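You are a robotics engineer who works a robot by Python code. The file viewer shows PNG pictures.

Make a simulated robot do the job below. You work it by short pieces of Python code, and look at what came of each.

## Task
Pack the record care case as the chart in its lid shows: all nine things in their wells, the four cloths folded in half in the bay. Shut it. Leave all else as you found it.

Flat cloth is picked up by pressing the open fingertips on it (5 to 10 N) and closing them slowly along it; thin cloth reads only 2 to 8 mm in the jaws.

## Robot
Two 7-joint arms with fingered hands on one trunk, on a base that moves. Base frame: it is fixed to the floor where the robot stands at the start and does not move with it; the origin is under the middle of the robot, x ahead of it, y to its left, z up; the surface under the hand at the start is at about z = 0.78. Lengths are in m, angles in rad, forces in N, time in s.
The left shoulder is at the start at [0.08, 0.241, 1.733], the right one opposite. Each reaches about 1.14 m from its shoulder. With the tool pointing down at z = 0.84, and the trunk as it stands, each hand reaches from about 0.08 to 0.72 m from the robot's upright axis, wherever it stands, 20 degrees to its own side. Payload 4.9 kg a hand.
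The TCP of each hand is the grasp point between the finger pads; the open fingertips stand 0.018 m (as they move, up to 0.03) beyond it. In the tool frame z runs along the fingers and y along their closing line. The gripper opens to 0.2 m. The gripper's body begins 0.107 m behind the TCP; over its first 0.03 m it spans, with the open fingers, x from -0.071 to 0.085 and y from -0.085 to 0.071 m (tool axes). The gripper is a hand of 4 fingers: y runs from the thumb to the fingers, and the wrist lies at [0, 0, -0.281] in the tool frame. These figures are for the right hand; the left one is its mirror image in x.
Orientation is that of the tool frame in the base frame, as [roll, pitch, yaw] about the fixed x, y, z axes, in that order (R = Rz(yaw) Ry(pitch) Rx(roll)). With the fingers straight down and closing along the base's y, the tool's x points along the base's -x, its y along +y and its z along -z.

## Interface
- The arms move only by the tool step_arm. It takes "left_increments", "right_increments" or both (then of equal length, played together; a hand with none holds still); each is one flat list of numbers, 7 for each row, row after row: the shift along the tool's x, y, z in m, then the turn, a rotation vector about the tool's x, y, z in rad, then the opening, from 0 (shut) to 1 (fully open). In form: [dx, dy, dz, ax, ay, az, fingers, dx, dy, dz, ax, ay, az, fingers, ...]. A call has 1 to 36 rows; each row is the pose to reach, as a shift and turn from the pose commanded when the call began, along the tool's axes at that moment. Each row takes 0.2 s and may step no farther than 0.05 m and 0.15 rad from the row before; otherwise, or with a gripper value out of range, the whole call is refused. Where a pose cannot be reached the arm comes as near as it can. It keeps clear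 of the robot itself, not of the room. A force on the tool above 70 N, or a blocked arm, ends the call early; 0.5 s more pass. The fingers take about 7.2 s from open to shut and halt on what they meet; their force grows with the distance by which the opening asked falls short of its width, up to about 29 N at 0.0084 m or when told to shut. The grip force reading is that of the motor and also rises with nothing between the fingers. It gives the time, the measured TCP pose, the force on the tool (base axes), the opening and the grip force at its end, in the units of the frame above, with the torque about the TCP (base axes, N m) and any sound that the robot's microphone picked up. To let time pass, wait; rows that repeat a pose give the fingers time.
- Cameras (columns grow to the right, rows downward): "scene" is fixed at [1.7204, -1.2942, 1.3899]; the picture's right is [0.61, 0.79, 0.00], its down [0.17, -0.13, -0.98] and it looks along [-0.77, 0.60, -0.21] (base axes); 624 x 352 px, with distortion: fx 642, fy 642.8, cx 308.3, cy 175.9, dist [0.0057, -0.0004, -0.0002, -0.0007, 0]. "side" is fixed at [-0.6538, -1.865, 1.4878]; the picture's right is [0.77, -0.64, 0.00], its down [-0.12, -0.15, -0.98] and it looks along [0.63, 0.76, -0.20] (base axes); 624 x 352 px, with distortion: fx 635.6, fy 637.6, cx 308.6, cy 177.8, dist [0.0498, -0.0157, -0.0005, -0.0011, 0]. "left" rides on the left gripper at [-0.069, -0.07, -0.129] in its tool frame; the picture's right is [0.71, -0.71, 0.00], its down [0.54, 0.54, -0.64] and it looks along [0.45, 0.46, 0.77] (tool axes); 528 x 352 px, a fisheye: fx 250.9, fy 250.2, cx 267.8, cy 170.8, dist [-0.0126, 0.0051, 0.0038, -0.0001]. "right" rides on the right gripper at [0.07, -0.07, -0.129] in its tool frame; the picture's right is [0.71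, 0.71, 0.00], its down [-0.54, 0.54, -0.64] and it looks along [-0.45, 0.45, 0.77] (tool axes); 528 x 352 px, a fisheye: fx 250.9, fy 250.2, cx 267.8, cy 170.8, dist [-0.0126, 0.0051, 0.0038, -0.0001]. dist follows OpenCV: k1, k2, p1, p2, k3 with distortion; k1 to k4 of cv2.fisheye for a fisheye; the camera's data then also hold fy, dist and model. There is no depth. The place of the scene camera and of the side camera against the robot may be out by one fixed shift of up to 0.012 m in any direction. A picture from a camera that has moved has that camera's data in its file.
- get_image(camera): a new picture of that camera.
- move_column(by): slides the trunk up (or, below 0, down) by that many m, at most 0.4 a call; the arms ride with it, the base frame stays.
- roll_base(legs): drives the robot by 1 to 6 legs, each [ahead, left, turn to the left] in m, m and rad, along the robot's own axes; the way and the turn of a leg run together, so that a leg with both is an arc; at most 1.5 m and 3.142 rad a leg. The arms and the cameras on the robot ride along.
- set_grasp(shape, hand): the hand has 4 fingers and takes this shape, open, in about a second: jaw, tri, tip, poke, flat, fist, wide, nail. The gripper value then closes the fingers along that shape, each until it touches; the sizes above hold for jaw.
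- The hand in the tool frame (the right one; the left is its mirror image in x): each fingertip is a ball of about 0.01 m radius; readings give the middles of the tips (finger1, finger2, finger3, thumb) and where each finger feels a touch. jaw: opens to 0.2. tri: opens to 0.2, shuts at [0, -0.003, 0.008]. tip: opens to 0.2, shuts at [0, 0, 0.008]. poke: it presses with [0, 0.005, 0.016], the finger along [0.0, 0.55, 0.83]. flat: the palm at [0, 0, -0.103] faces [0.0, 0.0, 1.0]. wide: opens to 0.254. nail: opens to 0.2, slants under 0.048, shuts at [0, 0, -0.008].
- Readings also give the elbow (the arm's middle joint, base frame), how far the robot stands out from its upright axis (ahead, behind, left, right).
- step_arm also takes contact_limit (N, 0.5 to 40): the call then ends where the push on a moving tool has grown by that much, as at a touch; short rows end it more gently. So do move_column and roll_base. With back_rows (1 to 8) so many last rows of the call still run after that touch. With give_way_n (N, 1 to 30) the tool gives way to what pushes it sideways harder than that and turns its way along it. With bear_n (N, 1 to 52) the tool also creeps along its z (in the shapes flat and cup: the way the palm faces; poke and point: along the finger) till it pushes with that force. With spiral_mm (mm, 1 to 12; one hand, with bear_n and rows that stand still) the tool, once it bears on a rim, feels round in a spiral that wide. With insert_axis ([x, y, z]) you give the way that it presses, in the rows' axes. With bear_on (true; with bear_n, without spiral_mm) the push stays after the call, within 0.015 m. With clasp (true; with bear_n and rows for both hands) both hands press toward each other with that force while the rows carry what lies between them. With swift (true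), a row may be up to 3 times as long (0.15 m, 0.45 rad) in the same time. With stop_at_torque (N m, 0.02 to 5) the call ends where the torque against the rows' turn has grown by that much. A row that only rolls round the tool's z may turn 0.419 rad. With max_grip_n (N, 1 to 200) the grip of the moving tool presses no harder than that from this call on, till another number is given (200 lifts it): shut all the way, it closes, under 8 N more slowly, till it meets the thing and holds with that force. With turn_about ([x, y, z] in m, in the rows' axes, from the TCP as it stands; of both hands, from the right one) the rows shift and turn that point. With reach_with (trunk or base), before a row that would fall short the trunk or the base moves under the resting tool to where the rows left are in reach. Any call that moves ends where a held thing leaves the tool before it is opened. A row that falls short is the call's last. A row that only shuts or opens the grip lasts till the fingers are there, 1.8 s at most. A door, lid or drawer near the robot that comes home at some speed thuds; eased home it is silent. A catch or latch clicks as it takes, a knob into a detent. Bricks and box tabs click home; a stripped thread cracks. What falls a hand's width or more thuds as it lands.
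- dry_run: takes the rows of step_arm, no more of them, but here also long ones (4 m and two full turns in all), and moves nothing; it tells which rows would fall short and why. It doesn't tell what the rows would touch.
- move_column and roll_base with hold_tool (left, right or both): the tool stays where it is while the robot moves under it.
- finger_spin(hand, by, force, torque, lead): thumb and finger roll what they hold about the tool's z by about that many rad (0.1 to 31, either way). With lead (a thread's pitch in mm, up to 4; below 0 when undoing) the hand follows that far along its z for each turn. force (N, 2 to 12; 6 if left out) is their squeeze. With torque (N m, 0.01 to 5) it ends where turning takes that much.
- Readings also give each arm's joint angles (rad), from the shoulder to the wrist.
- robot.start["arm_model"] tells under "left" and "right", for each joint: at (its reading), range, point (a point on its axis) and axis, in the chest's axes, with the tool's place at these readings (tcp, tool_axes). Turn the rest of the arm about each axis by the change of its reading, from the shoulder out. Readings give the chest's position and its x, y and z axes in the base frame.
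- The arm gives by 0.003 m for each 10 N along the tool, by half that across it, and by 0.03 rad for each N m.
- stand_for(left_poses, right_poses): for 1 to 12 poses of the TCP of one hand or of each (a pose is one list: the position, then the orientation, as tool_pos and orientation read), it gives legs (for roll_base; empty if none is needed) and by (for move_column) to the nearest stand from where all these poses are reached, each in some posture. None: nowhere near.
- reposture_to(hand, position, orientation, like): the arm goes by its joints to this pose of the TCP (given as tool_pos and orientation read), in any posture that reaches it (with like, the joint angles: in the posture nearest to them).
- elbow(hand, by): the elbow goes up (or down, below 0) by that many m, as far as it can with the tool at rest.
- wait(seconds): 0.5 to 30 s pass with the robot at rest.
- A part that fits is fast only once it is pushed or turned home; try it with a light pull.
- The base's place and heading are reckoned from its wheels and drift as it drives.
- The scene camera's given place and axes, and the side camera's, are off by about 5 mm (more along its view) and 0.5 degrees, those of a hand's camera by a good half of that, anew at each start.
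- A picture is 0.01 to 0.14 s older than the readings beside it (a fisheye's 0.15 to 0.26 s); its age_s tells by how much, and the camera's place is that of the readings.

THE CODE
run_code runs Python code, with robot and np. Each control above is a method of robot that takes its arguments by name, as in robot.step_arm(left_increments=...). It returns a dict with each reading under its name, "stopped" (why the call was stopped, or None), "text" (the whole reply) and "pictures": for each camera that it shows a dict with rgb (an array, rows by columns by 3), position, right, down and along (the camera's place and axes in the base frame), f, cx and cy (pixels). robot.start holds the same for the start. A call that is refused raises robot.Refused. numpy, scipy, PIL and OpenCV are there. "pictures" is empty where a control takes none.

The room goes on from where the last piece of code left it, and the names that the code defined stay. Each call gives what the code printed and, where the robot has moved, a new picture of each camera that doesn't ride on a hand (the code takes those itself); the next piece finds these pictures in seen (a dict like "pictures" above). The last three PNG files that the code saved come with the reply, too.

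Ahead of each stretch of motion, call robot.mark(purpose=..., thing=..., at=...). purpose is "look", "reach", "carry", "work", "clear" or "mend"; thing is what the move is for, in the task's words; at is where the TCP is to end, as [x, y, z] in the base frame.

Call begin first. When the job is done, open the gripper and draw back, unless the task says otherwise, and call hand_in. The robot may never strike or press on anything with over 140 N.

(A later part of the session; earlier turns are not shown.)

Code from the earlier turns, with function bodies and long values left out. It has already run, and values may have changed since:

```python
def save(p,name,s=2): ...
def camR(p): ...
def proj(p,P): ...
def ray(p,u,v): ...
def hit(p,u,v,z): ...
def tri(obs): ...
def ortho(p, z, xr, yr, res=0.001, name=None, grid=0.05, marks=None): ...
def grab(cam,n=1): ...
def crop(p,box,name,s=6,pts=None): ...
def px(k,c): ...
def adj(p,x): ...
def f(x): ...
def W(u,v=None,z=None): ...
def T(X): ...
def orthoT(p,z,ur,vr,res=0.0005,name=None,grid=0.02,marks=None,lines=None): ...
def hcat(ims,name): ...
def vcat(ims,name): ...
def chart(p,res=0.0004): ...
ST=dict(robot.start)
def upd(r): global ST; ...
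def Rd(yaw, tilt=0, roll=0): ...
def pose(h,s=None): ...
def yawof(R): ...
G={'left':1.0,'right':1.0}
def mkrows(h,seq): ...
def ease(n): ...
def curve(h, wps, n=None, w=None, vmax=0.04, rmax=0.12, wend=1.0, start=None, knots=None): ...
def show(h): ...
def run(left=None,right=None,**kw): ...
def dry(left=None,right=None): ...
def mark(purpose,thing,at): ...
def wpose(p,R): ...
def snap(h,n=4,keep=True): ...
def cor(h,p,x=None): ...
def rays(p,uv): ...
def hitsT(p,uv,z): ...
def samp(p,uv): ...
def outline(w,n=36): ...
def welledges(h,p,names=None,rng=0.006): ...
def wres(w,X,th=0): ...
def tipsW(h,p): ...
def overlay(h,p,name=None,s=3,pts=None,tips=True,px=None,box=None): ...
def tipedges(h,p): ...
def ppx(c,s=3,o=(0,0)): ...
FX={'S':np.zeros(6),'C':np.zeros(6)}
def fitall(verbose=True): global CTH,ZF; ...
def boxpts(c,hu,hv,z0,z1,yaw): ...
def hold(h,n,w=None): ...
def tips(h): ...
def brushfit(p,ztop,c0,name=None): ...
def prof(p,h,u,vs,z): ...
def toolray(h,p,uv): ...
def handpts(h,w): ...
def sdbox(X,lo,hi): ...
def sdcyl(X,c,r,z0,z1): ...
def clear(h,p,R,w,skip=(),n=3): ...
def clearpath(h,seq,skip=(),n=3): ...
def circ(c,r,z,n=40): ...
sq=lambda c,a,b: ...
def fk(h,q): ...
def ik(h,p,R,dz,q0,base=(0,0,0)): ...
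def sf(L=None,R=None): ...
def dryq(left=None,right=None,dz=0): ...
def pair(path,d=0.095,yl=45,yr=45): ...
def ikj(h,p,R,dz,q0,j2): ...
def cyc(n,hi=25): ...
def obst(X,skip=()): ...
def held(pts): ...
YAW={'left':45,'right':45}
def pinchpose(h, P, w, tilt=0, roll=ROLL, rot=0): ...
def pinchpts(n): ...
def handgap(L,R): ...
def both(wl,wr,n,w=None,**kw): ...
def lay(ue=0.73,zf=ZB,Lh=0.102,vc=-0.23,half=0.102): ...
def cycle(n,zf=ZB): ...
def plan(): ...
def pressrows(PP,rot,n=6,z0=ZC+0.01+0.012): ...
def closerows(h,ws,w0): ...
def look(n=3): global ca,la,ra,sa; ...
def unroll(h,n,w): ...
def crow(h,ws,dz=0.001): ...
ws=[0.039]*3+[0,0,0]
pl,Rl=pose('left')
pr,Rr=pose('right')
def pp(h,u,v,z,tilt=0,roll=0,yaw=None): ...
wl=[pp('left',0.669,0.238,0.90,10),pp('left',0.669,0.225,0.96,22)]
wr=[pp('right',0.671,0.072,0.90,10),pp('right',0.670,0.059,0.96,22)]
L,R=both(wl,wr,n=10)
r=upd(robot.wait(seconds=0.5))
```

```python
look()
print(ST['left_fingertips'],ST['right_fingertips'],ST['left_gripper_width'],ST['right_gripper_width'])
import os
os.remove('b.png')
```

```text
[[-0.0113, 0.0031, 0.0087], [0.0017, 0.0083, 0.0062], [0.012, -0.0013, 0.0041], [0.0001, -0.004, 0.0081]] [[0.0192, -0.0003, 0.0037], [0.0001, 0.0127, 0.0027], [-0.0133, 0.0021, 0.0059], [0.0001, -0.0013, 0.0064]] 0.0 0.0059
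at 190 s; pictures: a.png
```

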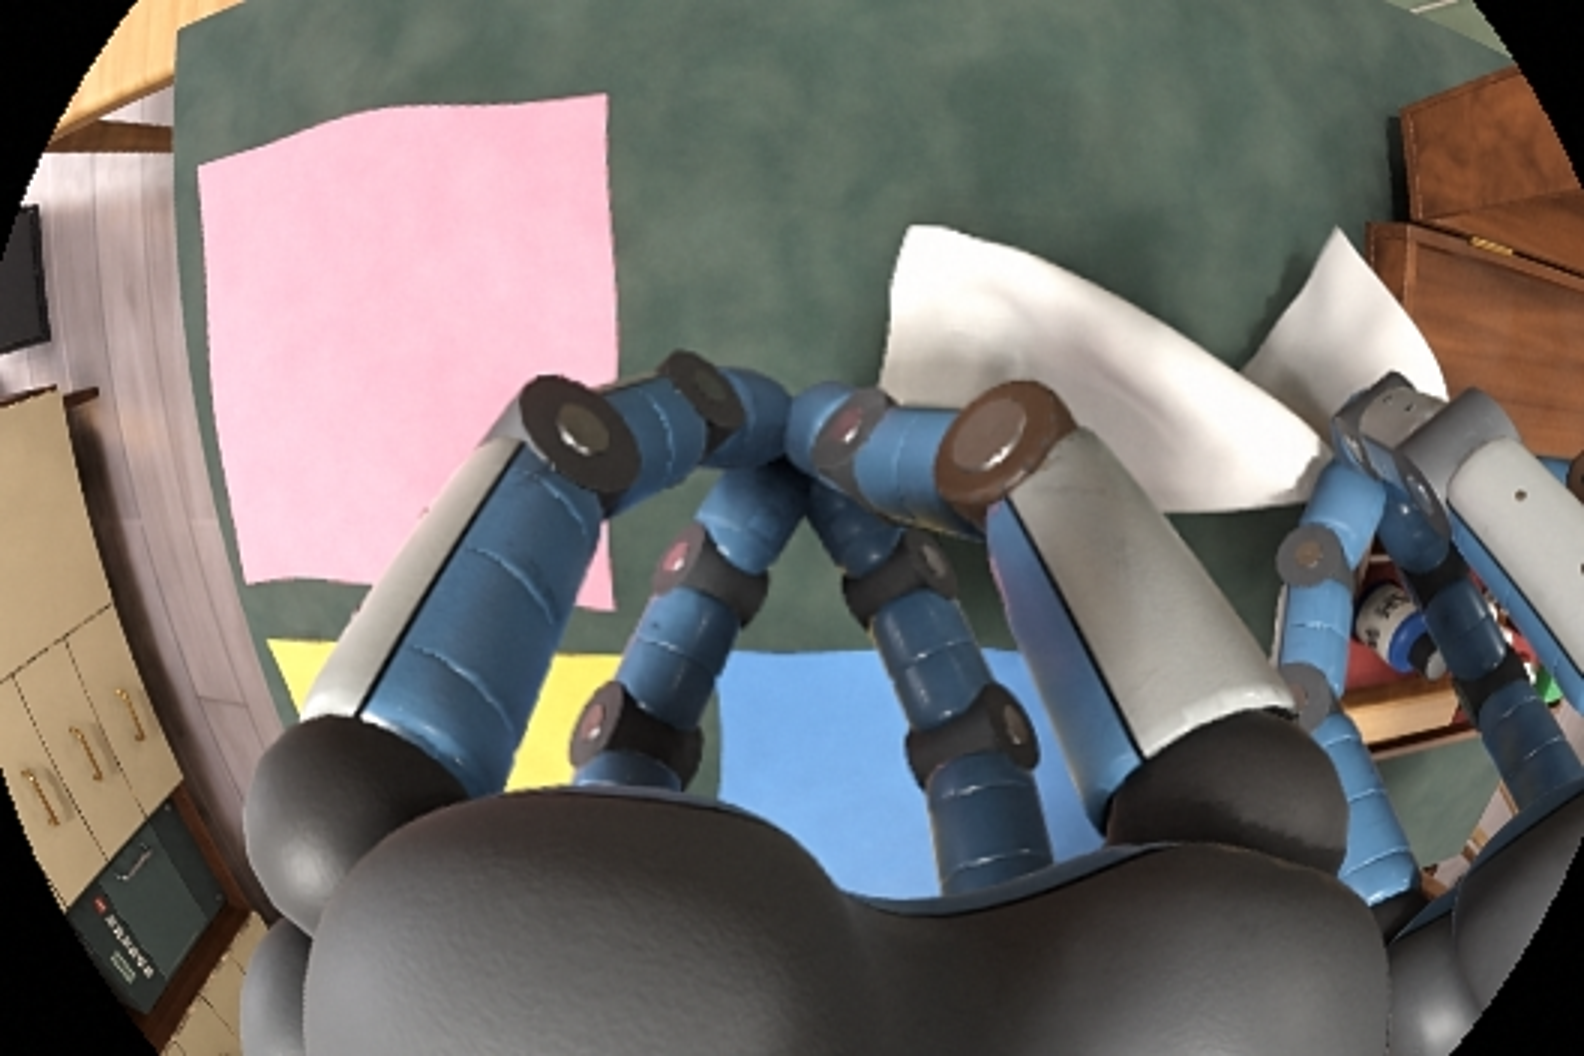

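```python
P=pose('right')[0]+pose('right')[1]@[0,0,0.008]
print('pinch',P)
for z in (0.785,0.80,0.82):
    X=hitsT(cor('left',la),[ppx((910,228)),ppx((880,390)),ppx((990,232)),ppx((1160,512))],z); print(z,X.round(3).tolist(),np.linalg.norm(X-P,axis=1).round(3))
for z in (0.785,0.80,0.82):
    X=hitsT(cor('right',ra),[ppx((975,525)),ppx((1085,340)),ppx((940,185))],z); print(z,X.round(3).tolist(),np.linalg.norm(X-P,axis=1).round(3))
crop(ra,(210,30,380,190),'a.png',7)
crop(la,(280,60,500,200),'b.png',6)
hcat([crop(sa,(255,200,320,265),None,10),crop(ca,(385,210,460,290),None,9)],'c.png')
```

```text
pinch [0.67031814 0.06287614 0.94976077]
0.785 [[0.726, 0.182, 0.785], [0.653, 0.194, 0.785], [0.726, 0.146, 0.785], [0.594, 0.049, 0.785]] [0.211 0.212 0.193 0.182]
0.8 [[0.725, 0.184, 0.8], [0.656, 0.196, 0.8], [0.725, 0.15, 0.8], [0.6, 0.057, 0.8]] [0.2   0.201 0.182 0.166]
0.82 [[0.725, 0.187, 0.82], [0.66, 0.198, 0.82], [0.725, 0.155, 0.82], [0.607, 0.068, 0.82]] [0.188 0.188 0.168 0.144]
0.785 [[0.637, 0.205, 0.785], [0.604, 0.094, 0.785], [0.671, 0.039, 0.785]] [0.22  0.18  0.167]
0.8 [[0.636, 0.192, 0.8], [0.605, 0.087, 0.8], [0.669, 0.035, 0.8]] [0.201 0.165 0.152]
0.82 [[0.635, 0.176, 0.82], [0.607, 0.078, 0.82], [0.665, 0.03, 0.82]] [0.175 0.145 0.134]
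at 190 s; pictures: a.png, b.png, c.png
```

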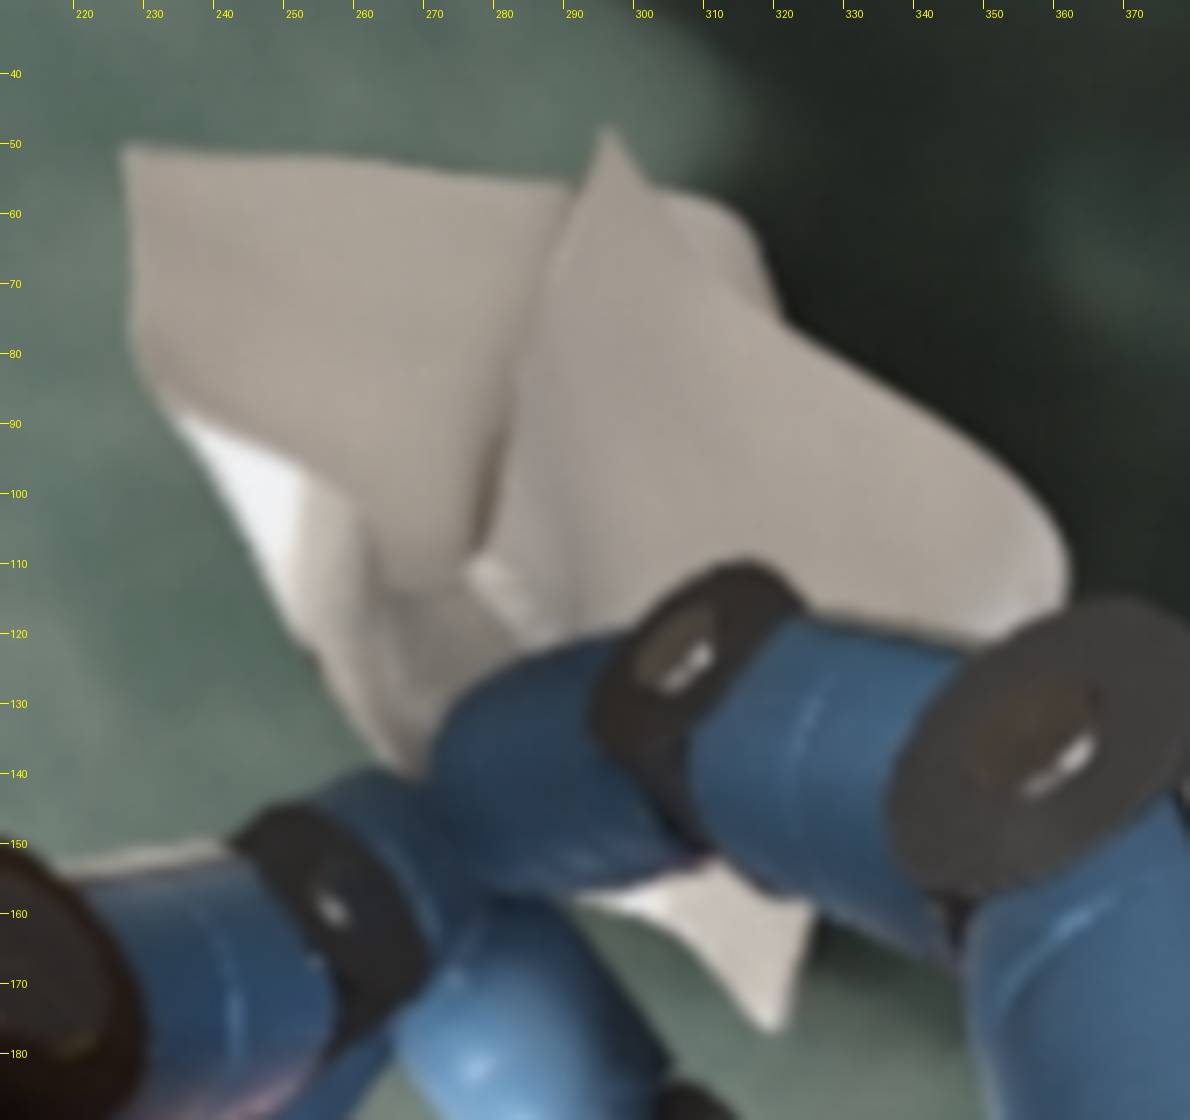

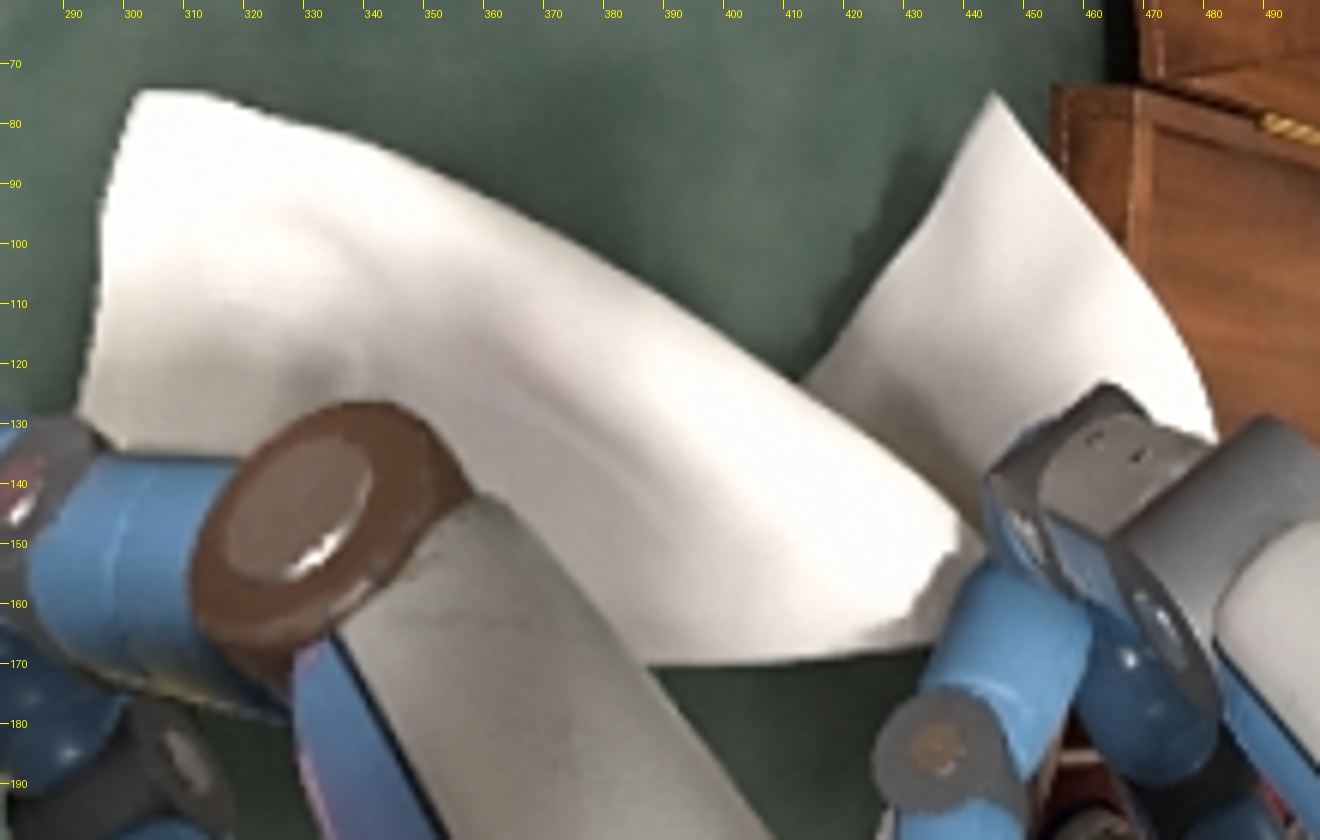

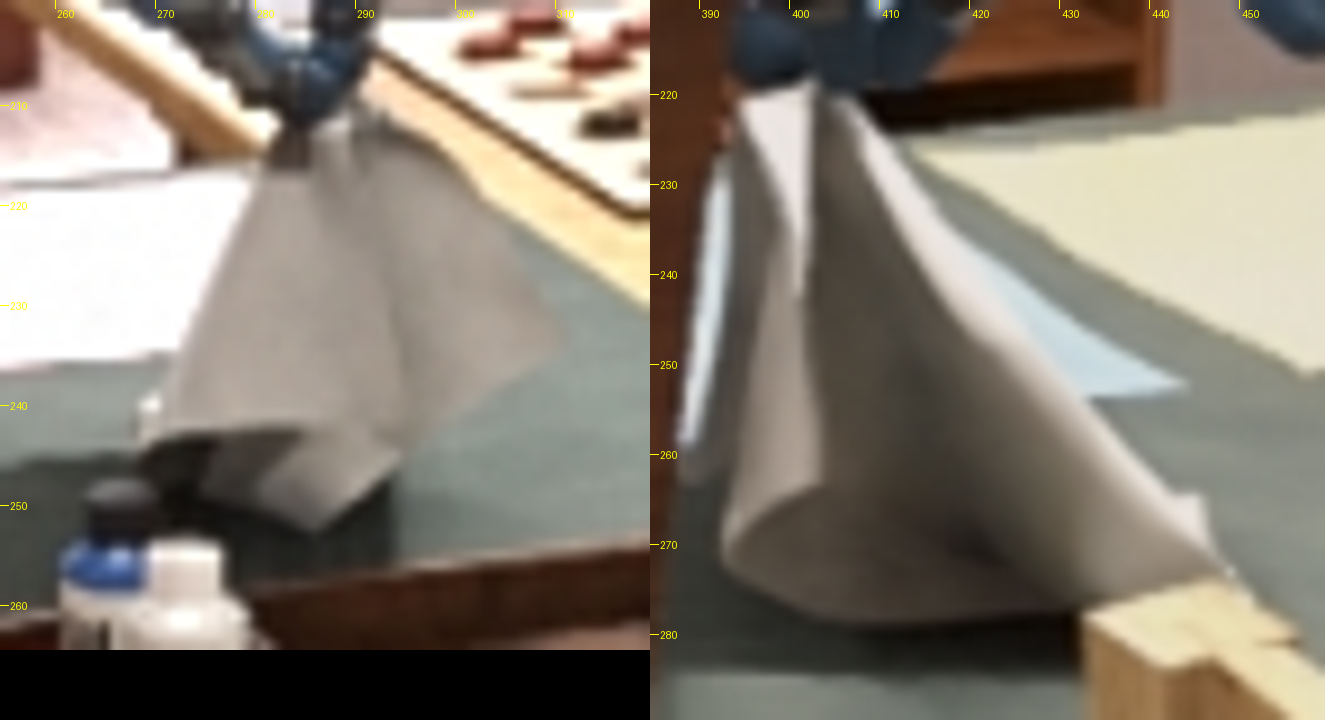

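```python
def tri3(obs):
    A=np.zeros((3,3)); b=np.zeros(3); RS=[]
    for p,uv in obs:
        r=rays(p,[uv])[0]; r=r/np.linalg.norm(r); o=np.array(p['position']); M=np.eye(3)-np.outer(r,r); A+=M; b+=M@o; RS.append((o,M))
    X=np.linalg.solve(A,b); return T(X).round(4),[round(float(np.linalg.norm(M@(X-o))),4) for o,M in RS]
def cams():
    return cor('left',la),cor('right',ra),adj(sa,FX['S']),adj(ca,FX['C'])
cl,cr,cs,cc=cams()
print('FR',tri3([(cr,(227,50.5)),(cs,(310.5,233)),(cl,(445,74.5))]))
print('NR',tri3([(cr,(296,47.5)),(cs,(294.5,243))]))
print('NL',tri3([(cr,(320,177)),(cc,(445,264.5))]))
print('low',tri3([(cr,(314,60)),(cs,(285,252))]))
print('nearbulge',tri3([(cr,(362,112)),(cs,(269,244))]))
```

```text
FR (array([0.7407, 0.0168, 0.8602]), [0.0018, 0.0037, 0.0023])
NR (array([0.6788, 0.015 , 0.831 ]), [0.0025, 0.0025])
NL (array([0.6425, 0.2077, 0.7897]), [0.0003, 0.0003])
low (array([0.6588, 0.0374, 0.7941]), [0.0098, 0.0098])
nearbulge (array([0.6044, 0.0795, 0.8163]), [0.0012, 0.0012])
at 190 s; pictures: none, as the robot has not moved
```

```python
G['left']=0.0; G['right']=0.0
wr=[pp('right',0.678,0.064,0.908,17),pp('right',0.715,0.072,0.888,14),pp('right',0.755,0.082,0.872,10)]
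wl=[pp('left',0.665,0.275,0.955,15),pp('left',0.66,0.30,0.93,5)]
R=curve('right',wr,n=12); L=curve('left',wl,n=len(R),w=0.07)
print(len(L),len(R),handgap(L,R)); clearpath('right',R); dry(L,R)
mark('mend','white cloth',wr[-1][0])
r=run(L,R)
def look2(n=1,sb=(200,170,360,290),cb=(370,170,540,290)):
    look(n); hcat([crop(sa,sb,None,5),crop(ca,cb,None,5)],'c.png')
r=upd(robot.wait(seconds=0.5))
look2()
```

```text
12 12 (0.0485, 0)
clear [('lid', (0.0603, 11)), ('lwall', (0.1369, 9)), ('back', (0.1395, 11))]
every row is in reach
left fingertips at the last pose, as now bent (base frame): [[0.731, 0.088, 0.93], [0.715, 0.089, 0.929], [0.708, 0.074, 0.928], [0.724, 0.074, 0.93]]
right fingertips at the last pose, as now bent (base frame): [[0.727, -0.164, 0.872], [0.737, -0.144, 0.875], [0.754, -0.148, 0.875], [0.744, -0.156, 0.874]]
t 196.8 stopped: None ["left joints allow a turn about the tool's z of: [6.109, -1.047]", "right joints allow a turn about the tool's z of: [1.571, -1.047]"]
left T [0.6591 0.2992 0.9371] yaw 45.0 z [ 0.089  0.003 -0.996] w 0.0707 gf 0.1 F [-1.4  0.1  0. ] tq [ 0.16 -0.21  0.28] q [-0.696, 0.567, 0.648, 1.583, -0.339, -1.936, 2.014]
right T [0.7541 0.0818 0.8793] yaw 45.4 z [ 0.18   0.002 -0.984] w 0.0056 gf 20.3 F [-0.9  0.3 -0.5] tq [-0.01 -0.13 -0.21] q [-0.667, 0.504, 0.716, 1.539, -0.379, -1.733, -2.154]
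at 201 s; pictures: scene, side, a.png, b.png, c.png
```

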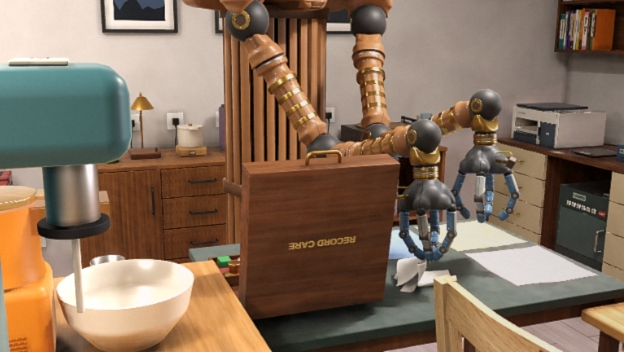

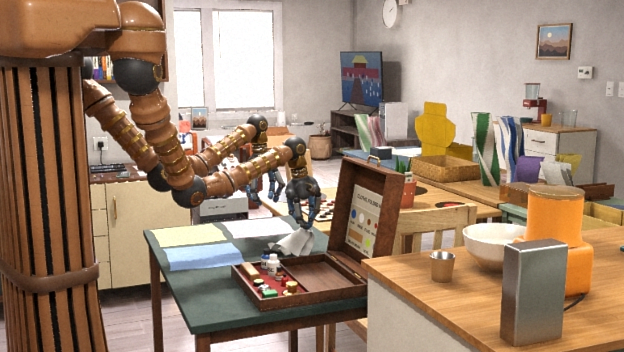

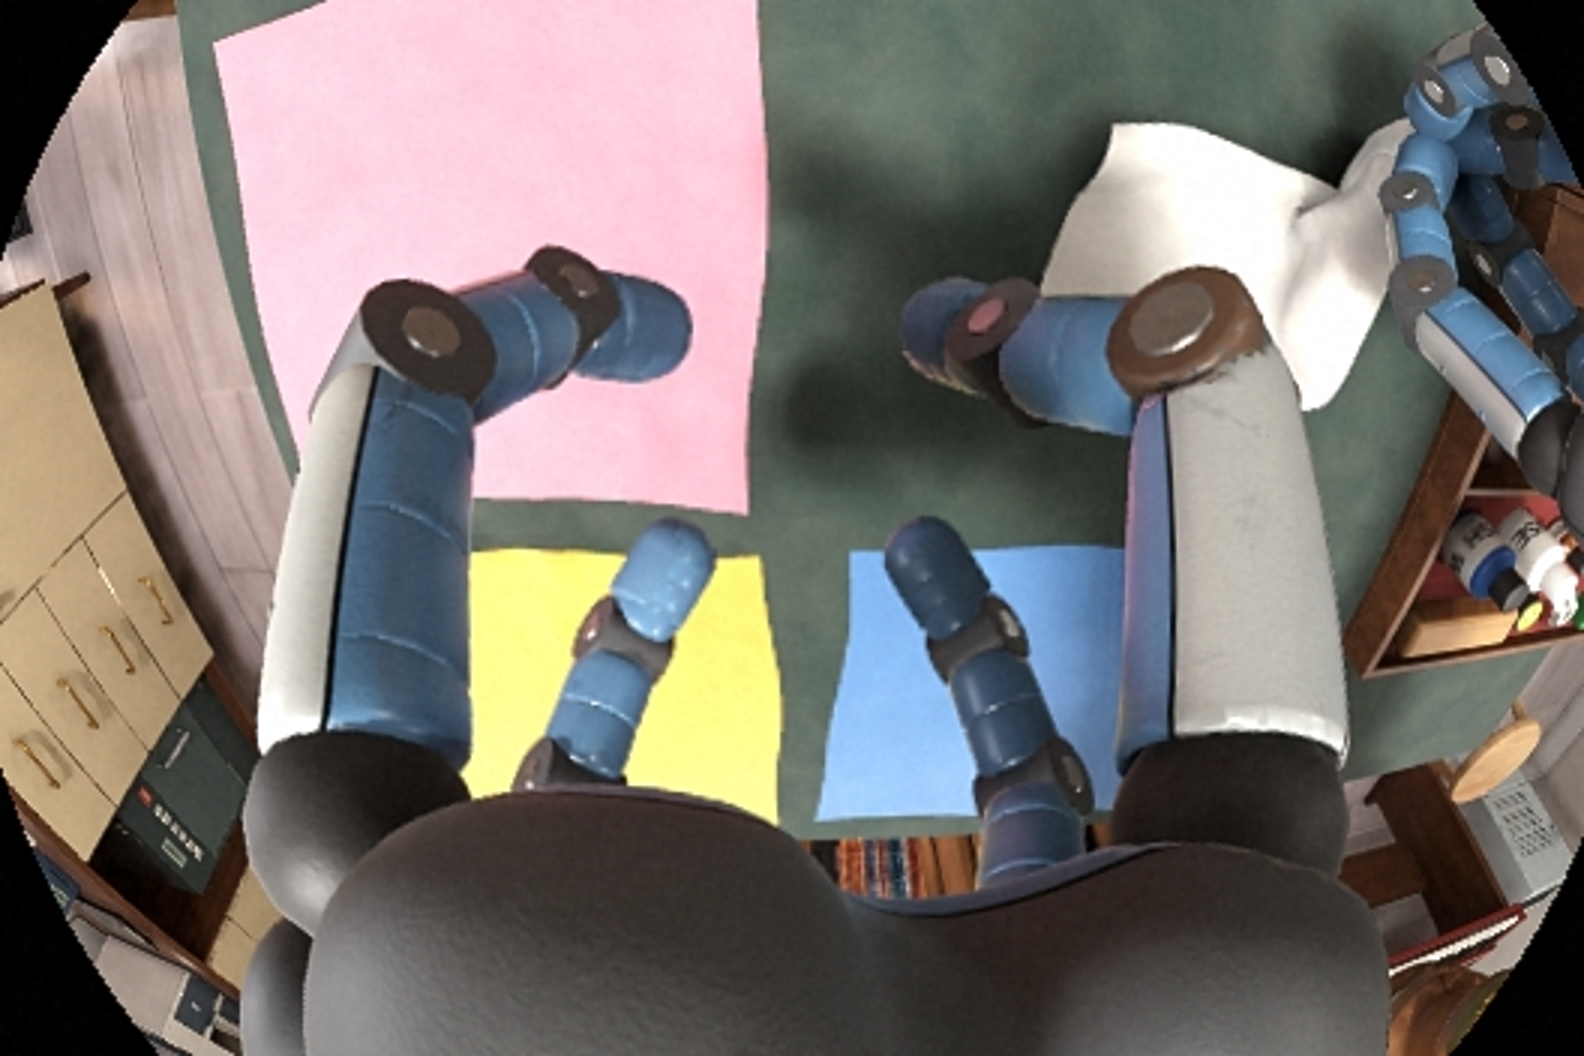

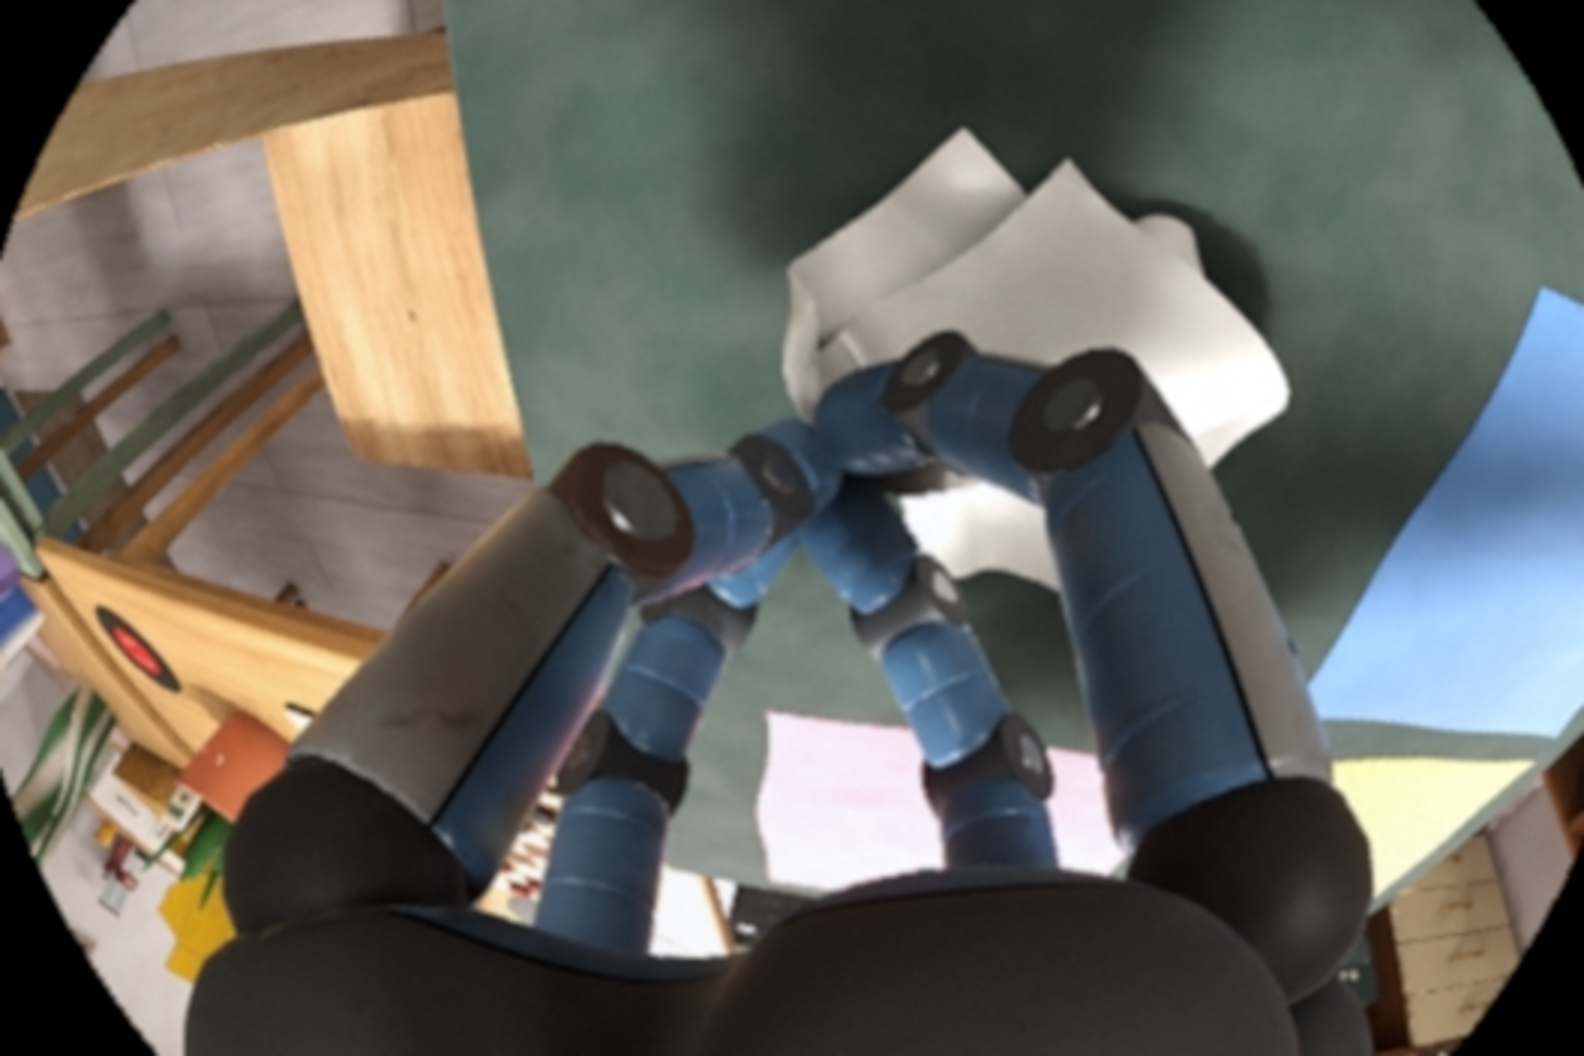

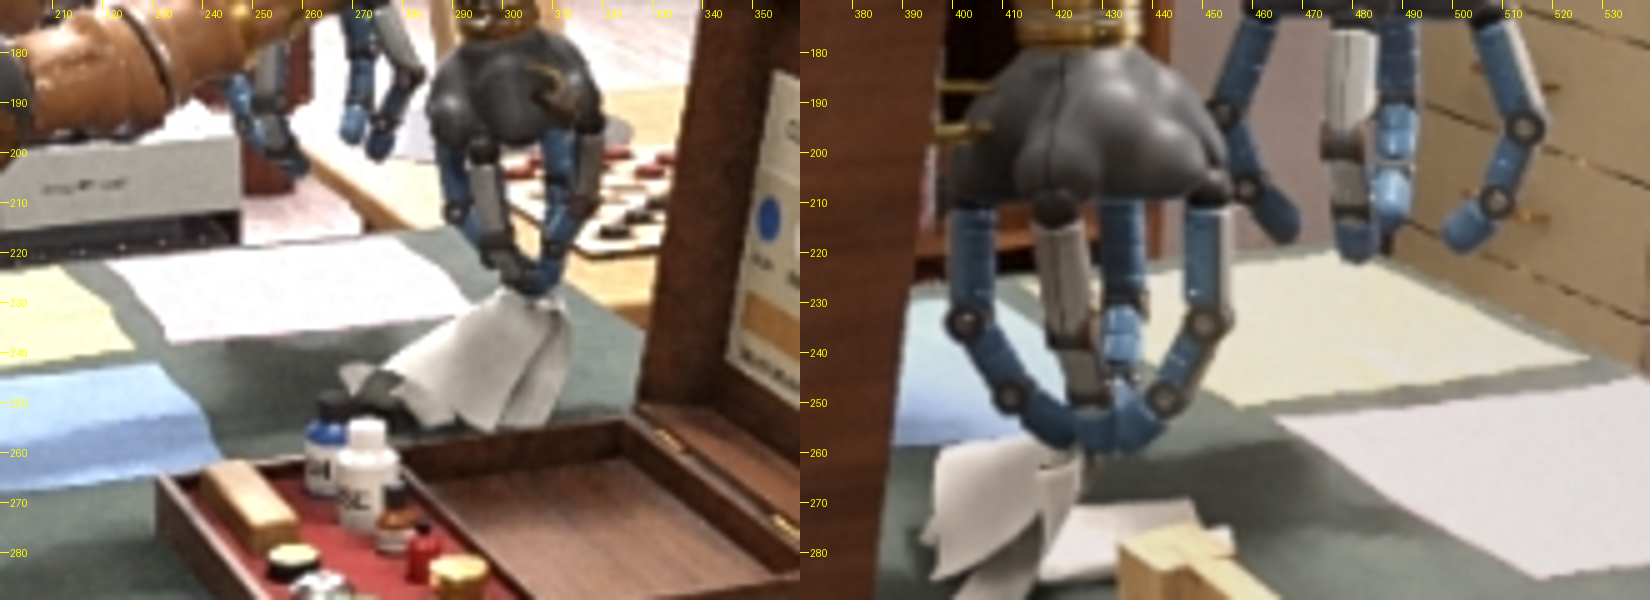

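```python
wr=[pp('right',0.778,0.075,0.84,8),pp('right',0.788,0.072,0.812,6)]
R=curve('right',wr,n=6)
R+= [(R[-1][0],R[-1][1],0.045/0.2)]
clearpath('right',R)
mark('mend','white cloth',wr[-1][0])
r=run(None,R)
wr=[pp('right',0.785,0.072,0.86,6),pp('right',0.72,0.04,0.915,8)]
R=curve('right',wr,n=8,w=0.07); clearpath('right',R); dry(None,R)
mark('mend','white cloth',wr[-1][0])
r=run(None,R)
r=upd(robot.wait(seconds=0.5))
look2()
```

```text
clear [('lid', (0.0237, 5)), ('lwall', (0.0896, 6)), ('back', (0.0905, 6))]
t 204.3 stopped: None ["right joints allow a turn about the tool's z of: [5.585, -0.873]"]
right T [0.7869 0.0723 0.82  ] yaw 45.1 z [ 0.101  0.002 -0.995] w 0.0455 gf 0.0 F [0.9 0.5 0.7] tq [-0.08  0.18 -0.25] q [-0.557, 0.588, 0.735, 1.278, -0.4, -1.62, -2.192]
clear [('lid', (0.0241, 0)), ('lwall', (0.0948, 0)), ('back', (0.0954, 0))]
every row is in reach
right fingertips at the last pose, as now bent (base frame): [[0.669, -0.199, 0.912], [0.683, -0.156, 0.912], [0.725, -0.17, 0.918], [0.712, -0.214, 0.919]]
t 206.2 stopped: None ["right joints allow a turn about the tool's z of: [1.571, -0.873]"]
right T [0.7188 0.0397 0.9233] yaw 45.4 z [ 0.14  0.   -0.99] w 0.0696 gf 0.0 F [ 0.   0.9 -0.4] tq [-0.04 -0.03 -0.01] q [-0.675, 0.459, 0.733, 1.73, -0.361, -1.913, -2.22]
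at 207 s; pictures: scene, side, a.png, b.png, c.png
```

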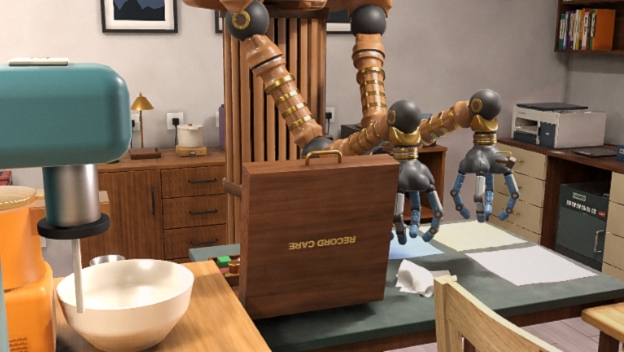

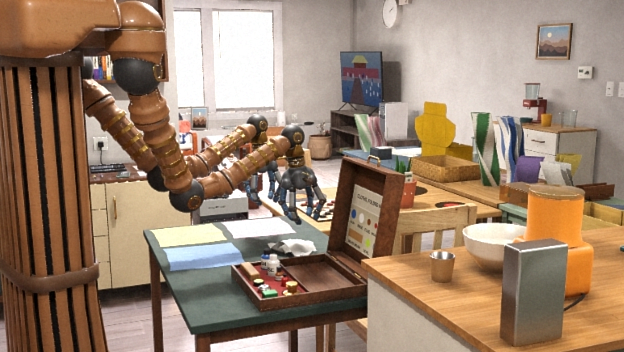

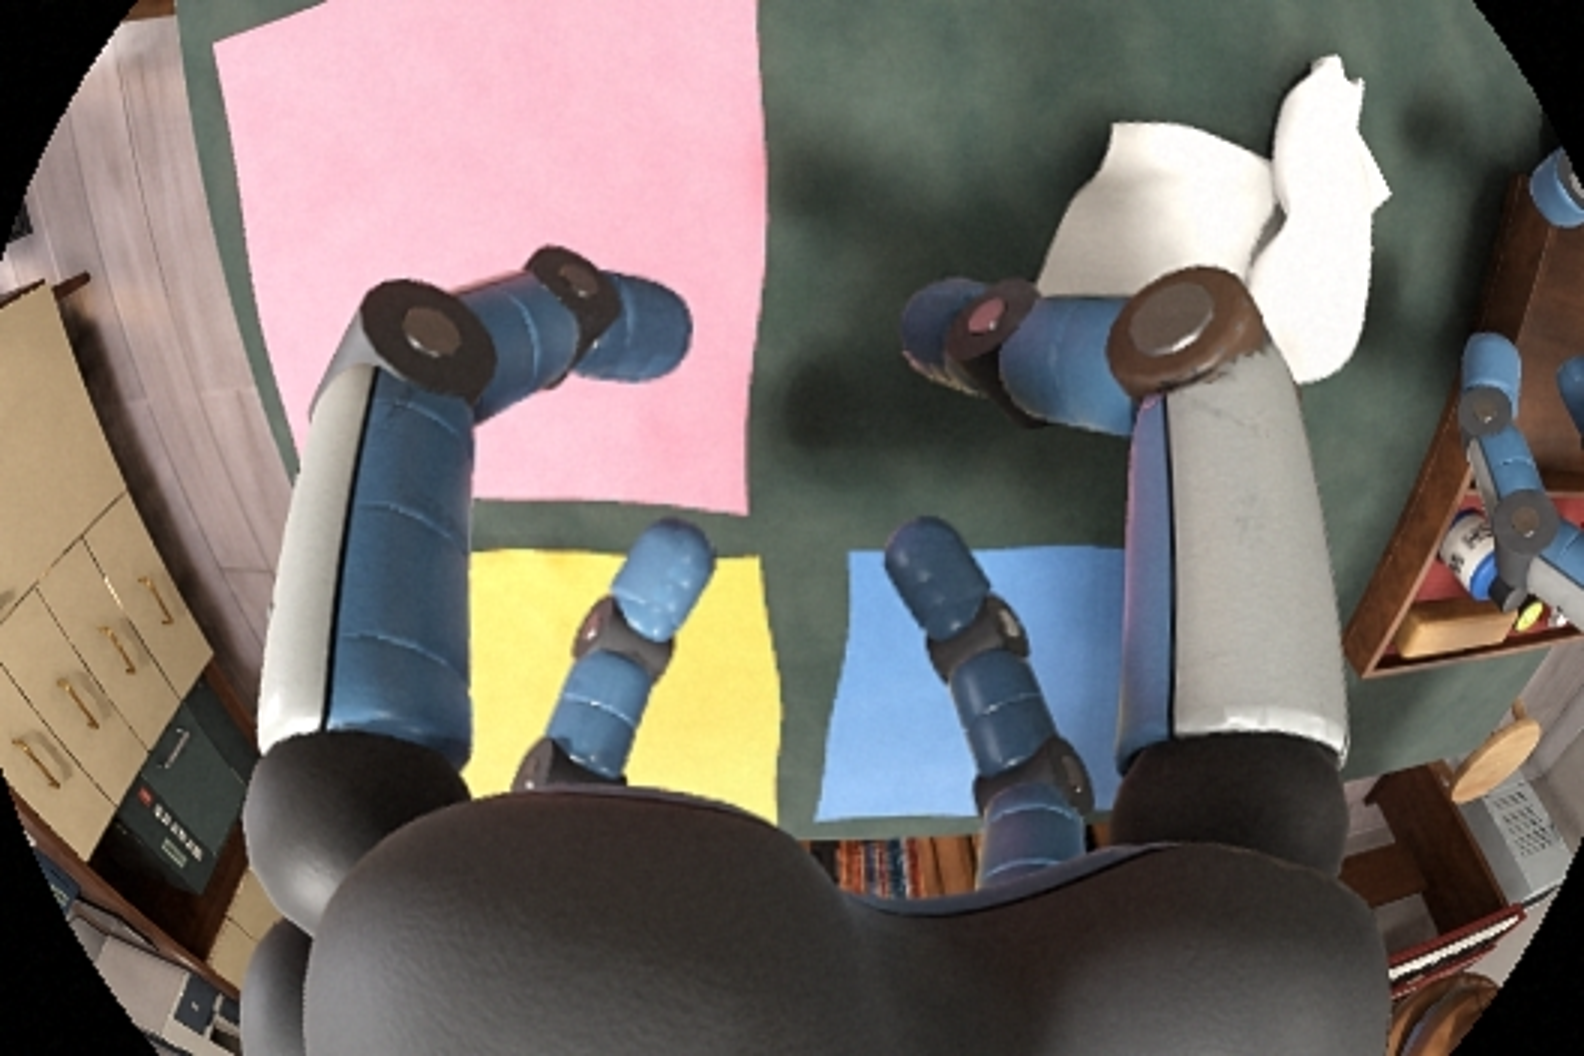

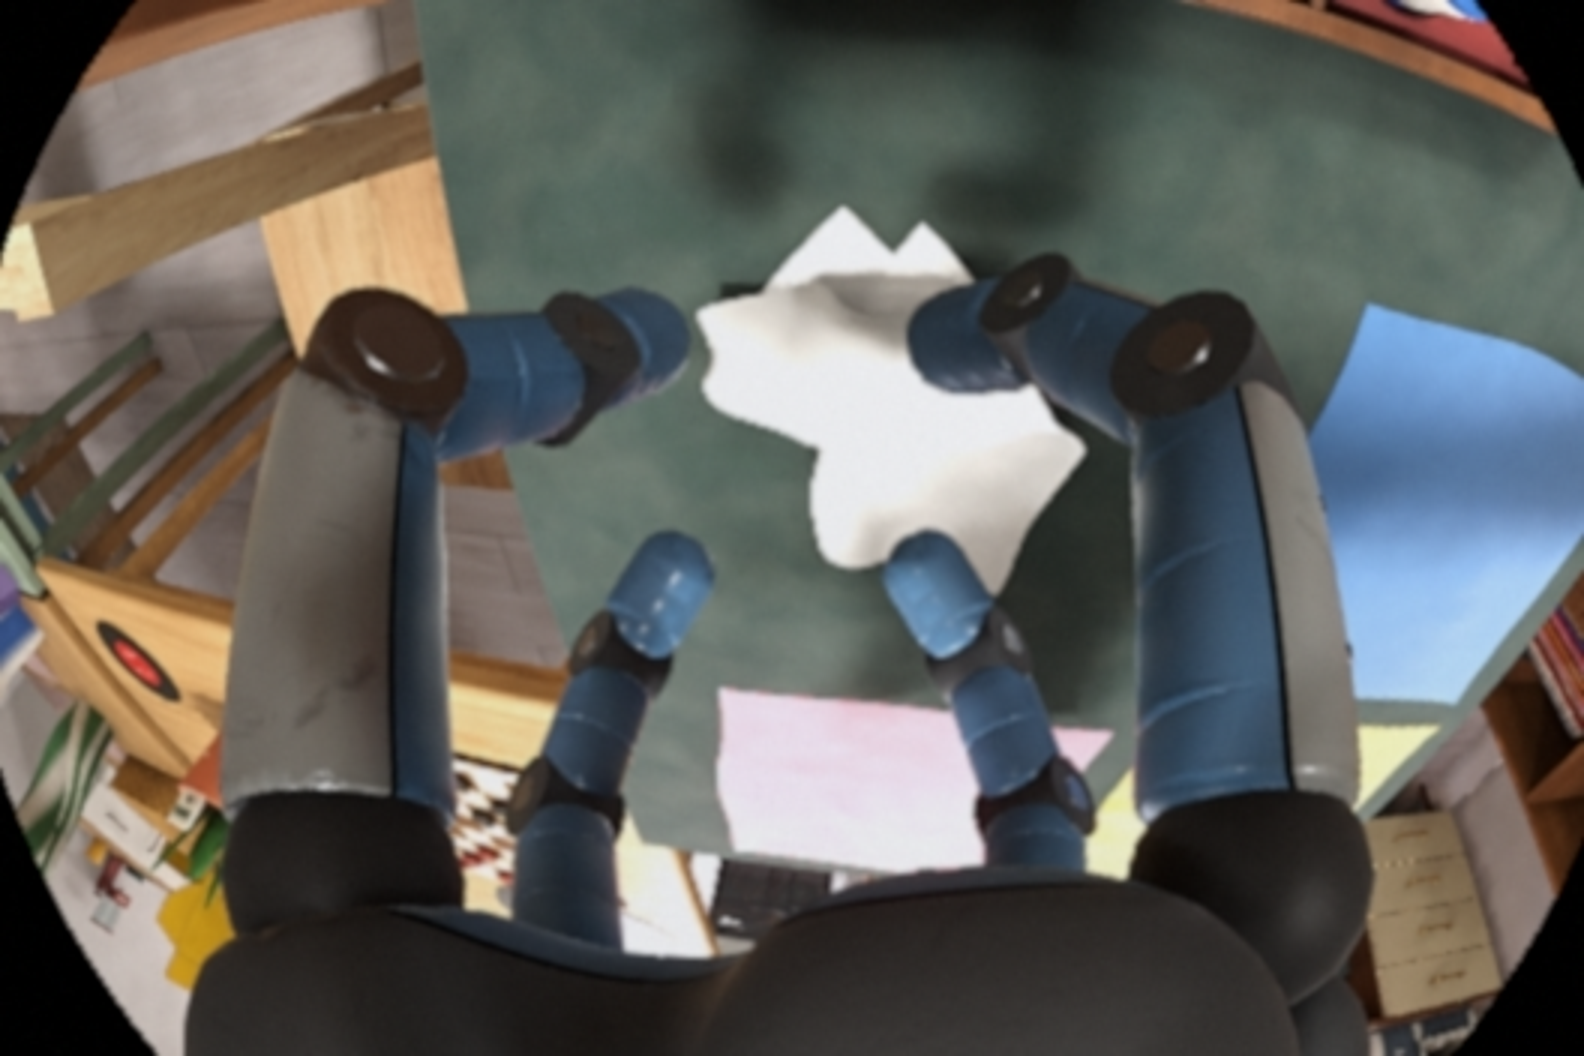

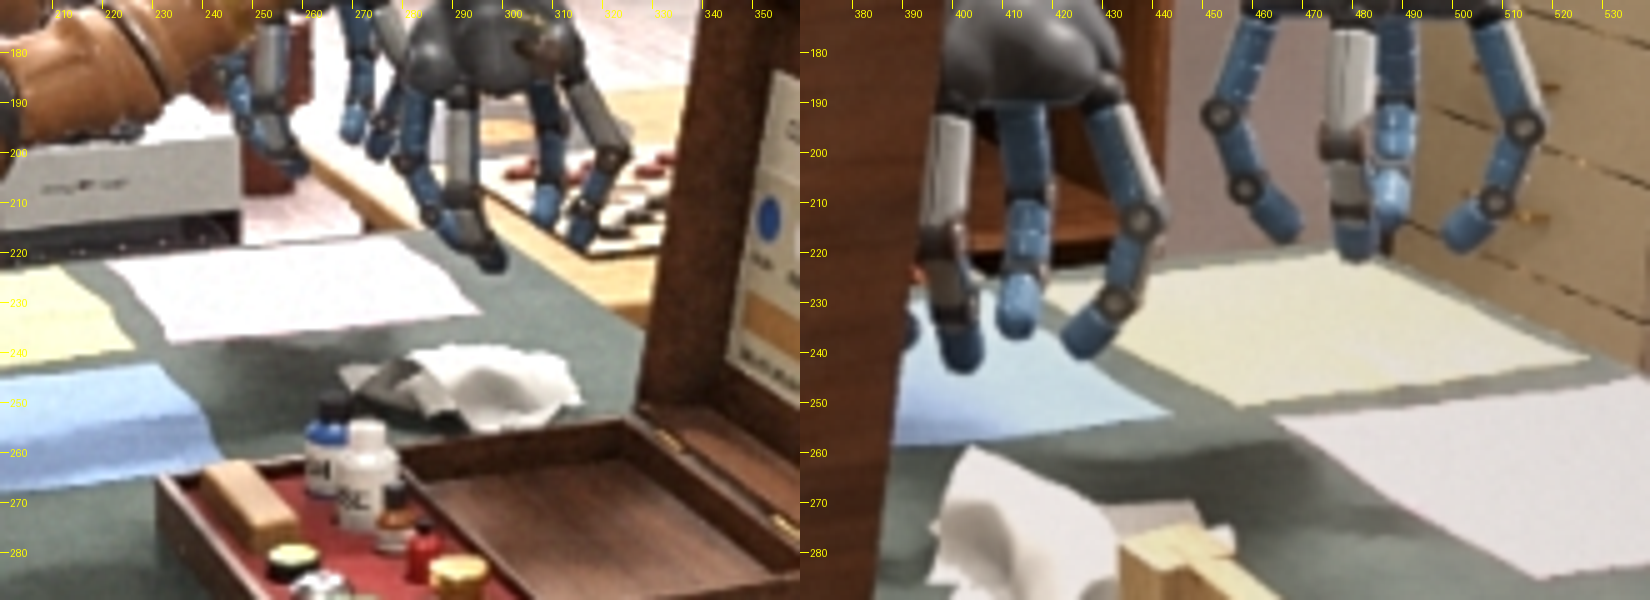

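```python
cl,cr,cs,cc=cams()
hcat([orthoT(cl,0.787,(0.56,0.84),(-0.04,0.28),0.0004),orthoT(cr,0.787,(0.56,0.84),(-0.04,0.28),0.0004)],'a.png')
print(hitsT(cr,[ppx((923,222)),ppx((843,207)),ppx((1000,598))],0.784))
print(tri3([(cr,ppx((1085,450))),(cs,(275,243.5))]))
crop(ra,(220,55,375,210),'b.png',7)
hcat([crop(sa,(260,230,320,265),None,13),crop(ca,(385,250,460,300),None,10)],'c.png')
```

```text
[[0.69369118 0.02272321 0.784     ]
 [0.72268479 0.0190043  0.784     ]
 [0.63735412 0.20893565 0.784     ]]
(array([0.6276, 0.0937, 0.8133]), [0.0029, 0.0029])
at 207 s; pictures: a.png, b.png, c.png
```

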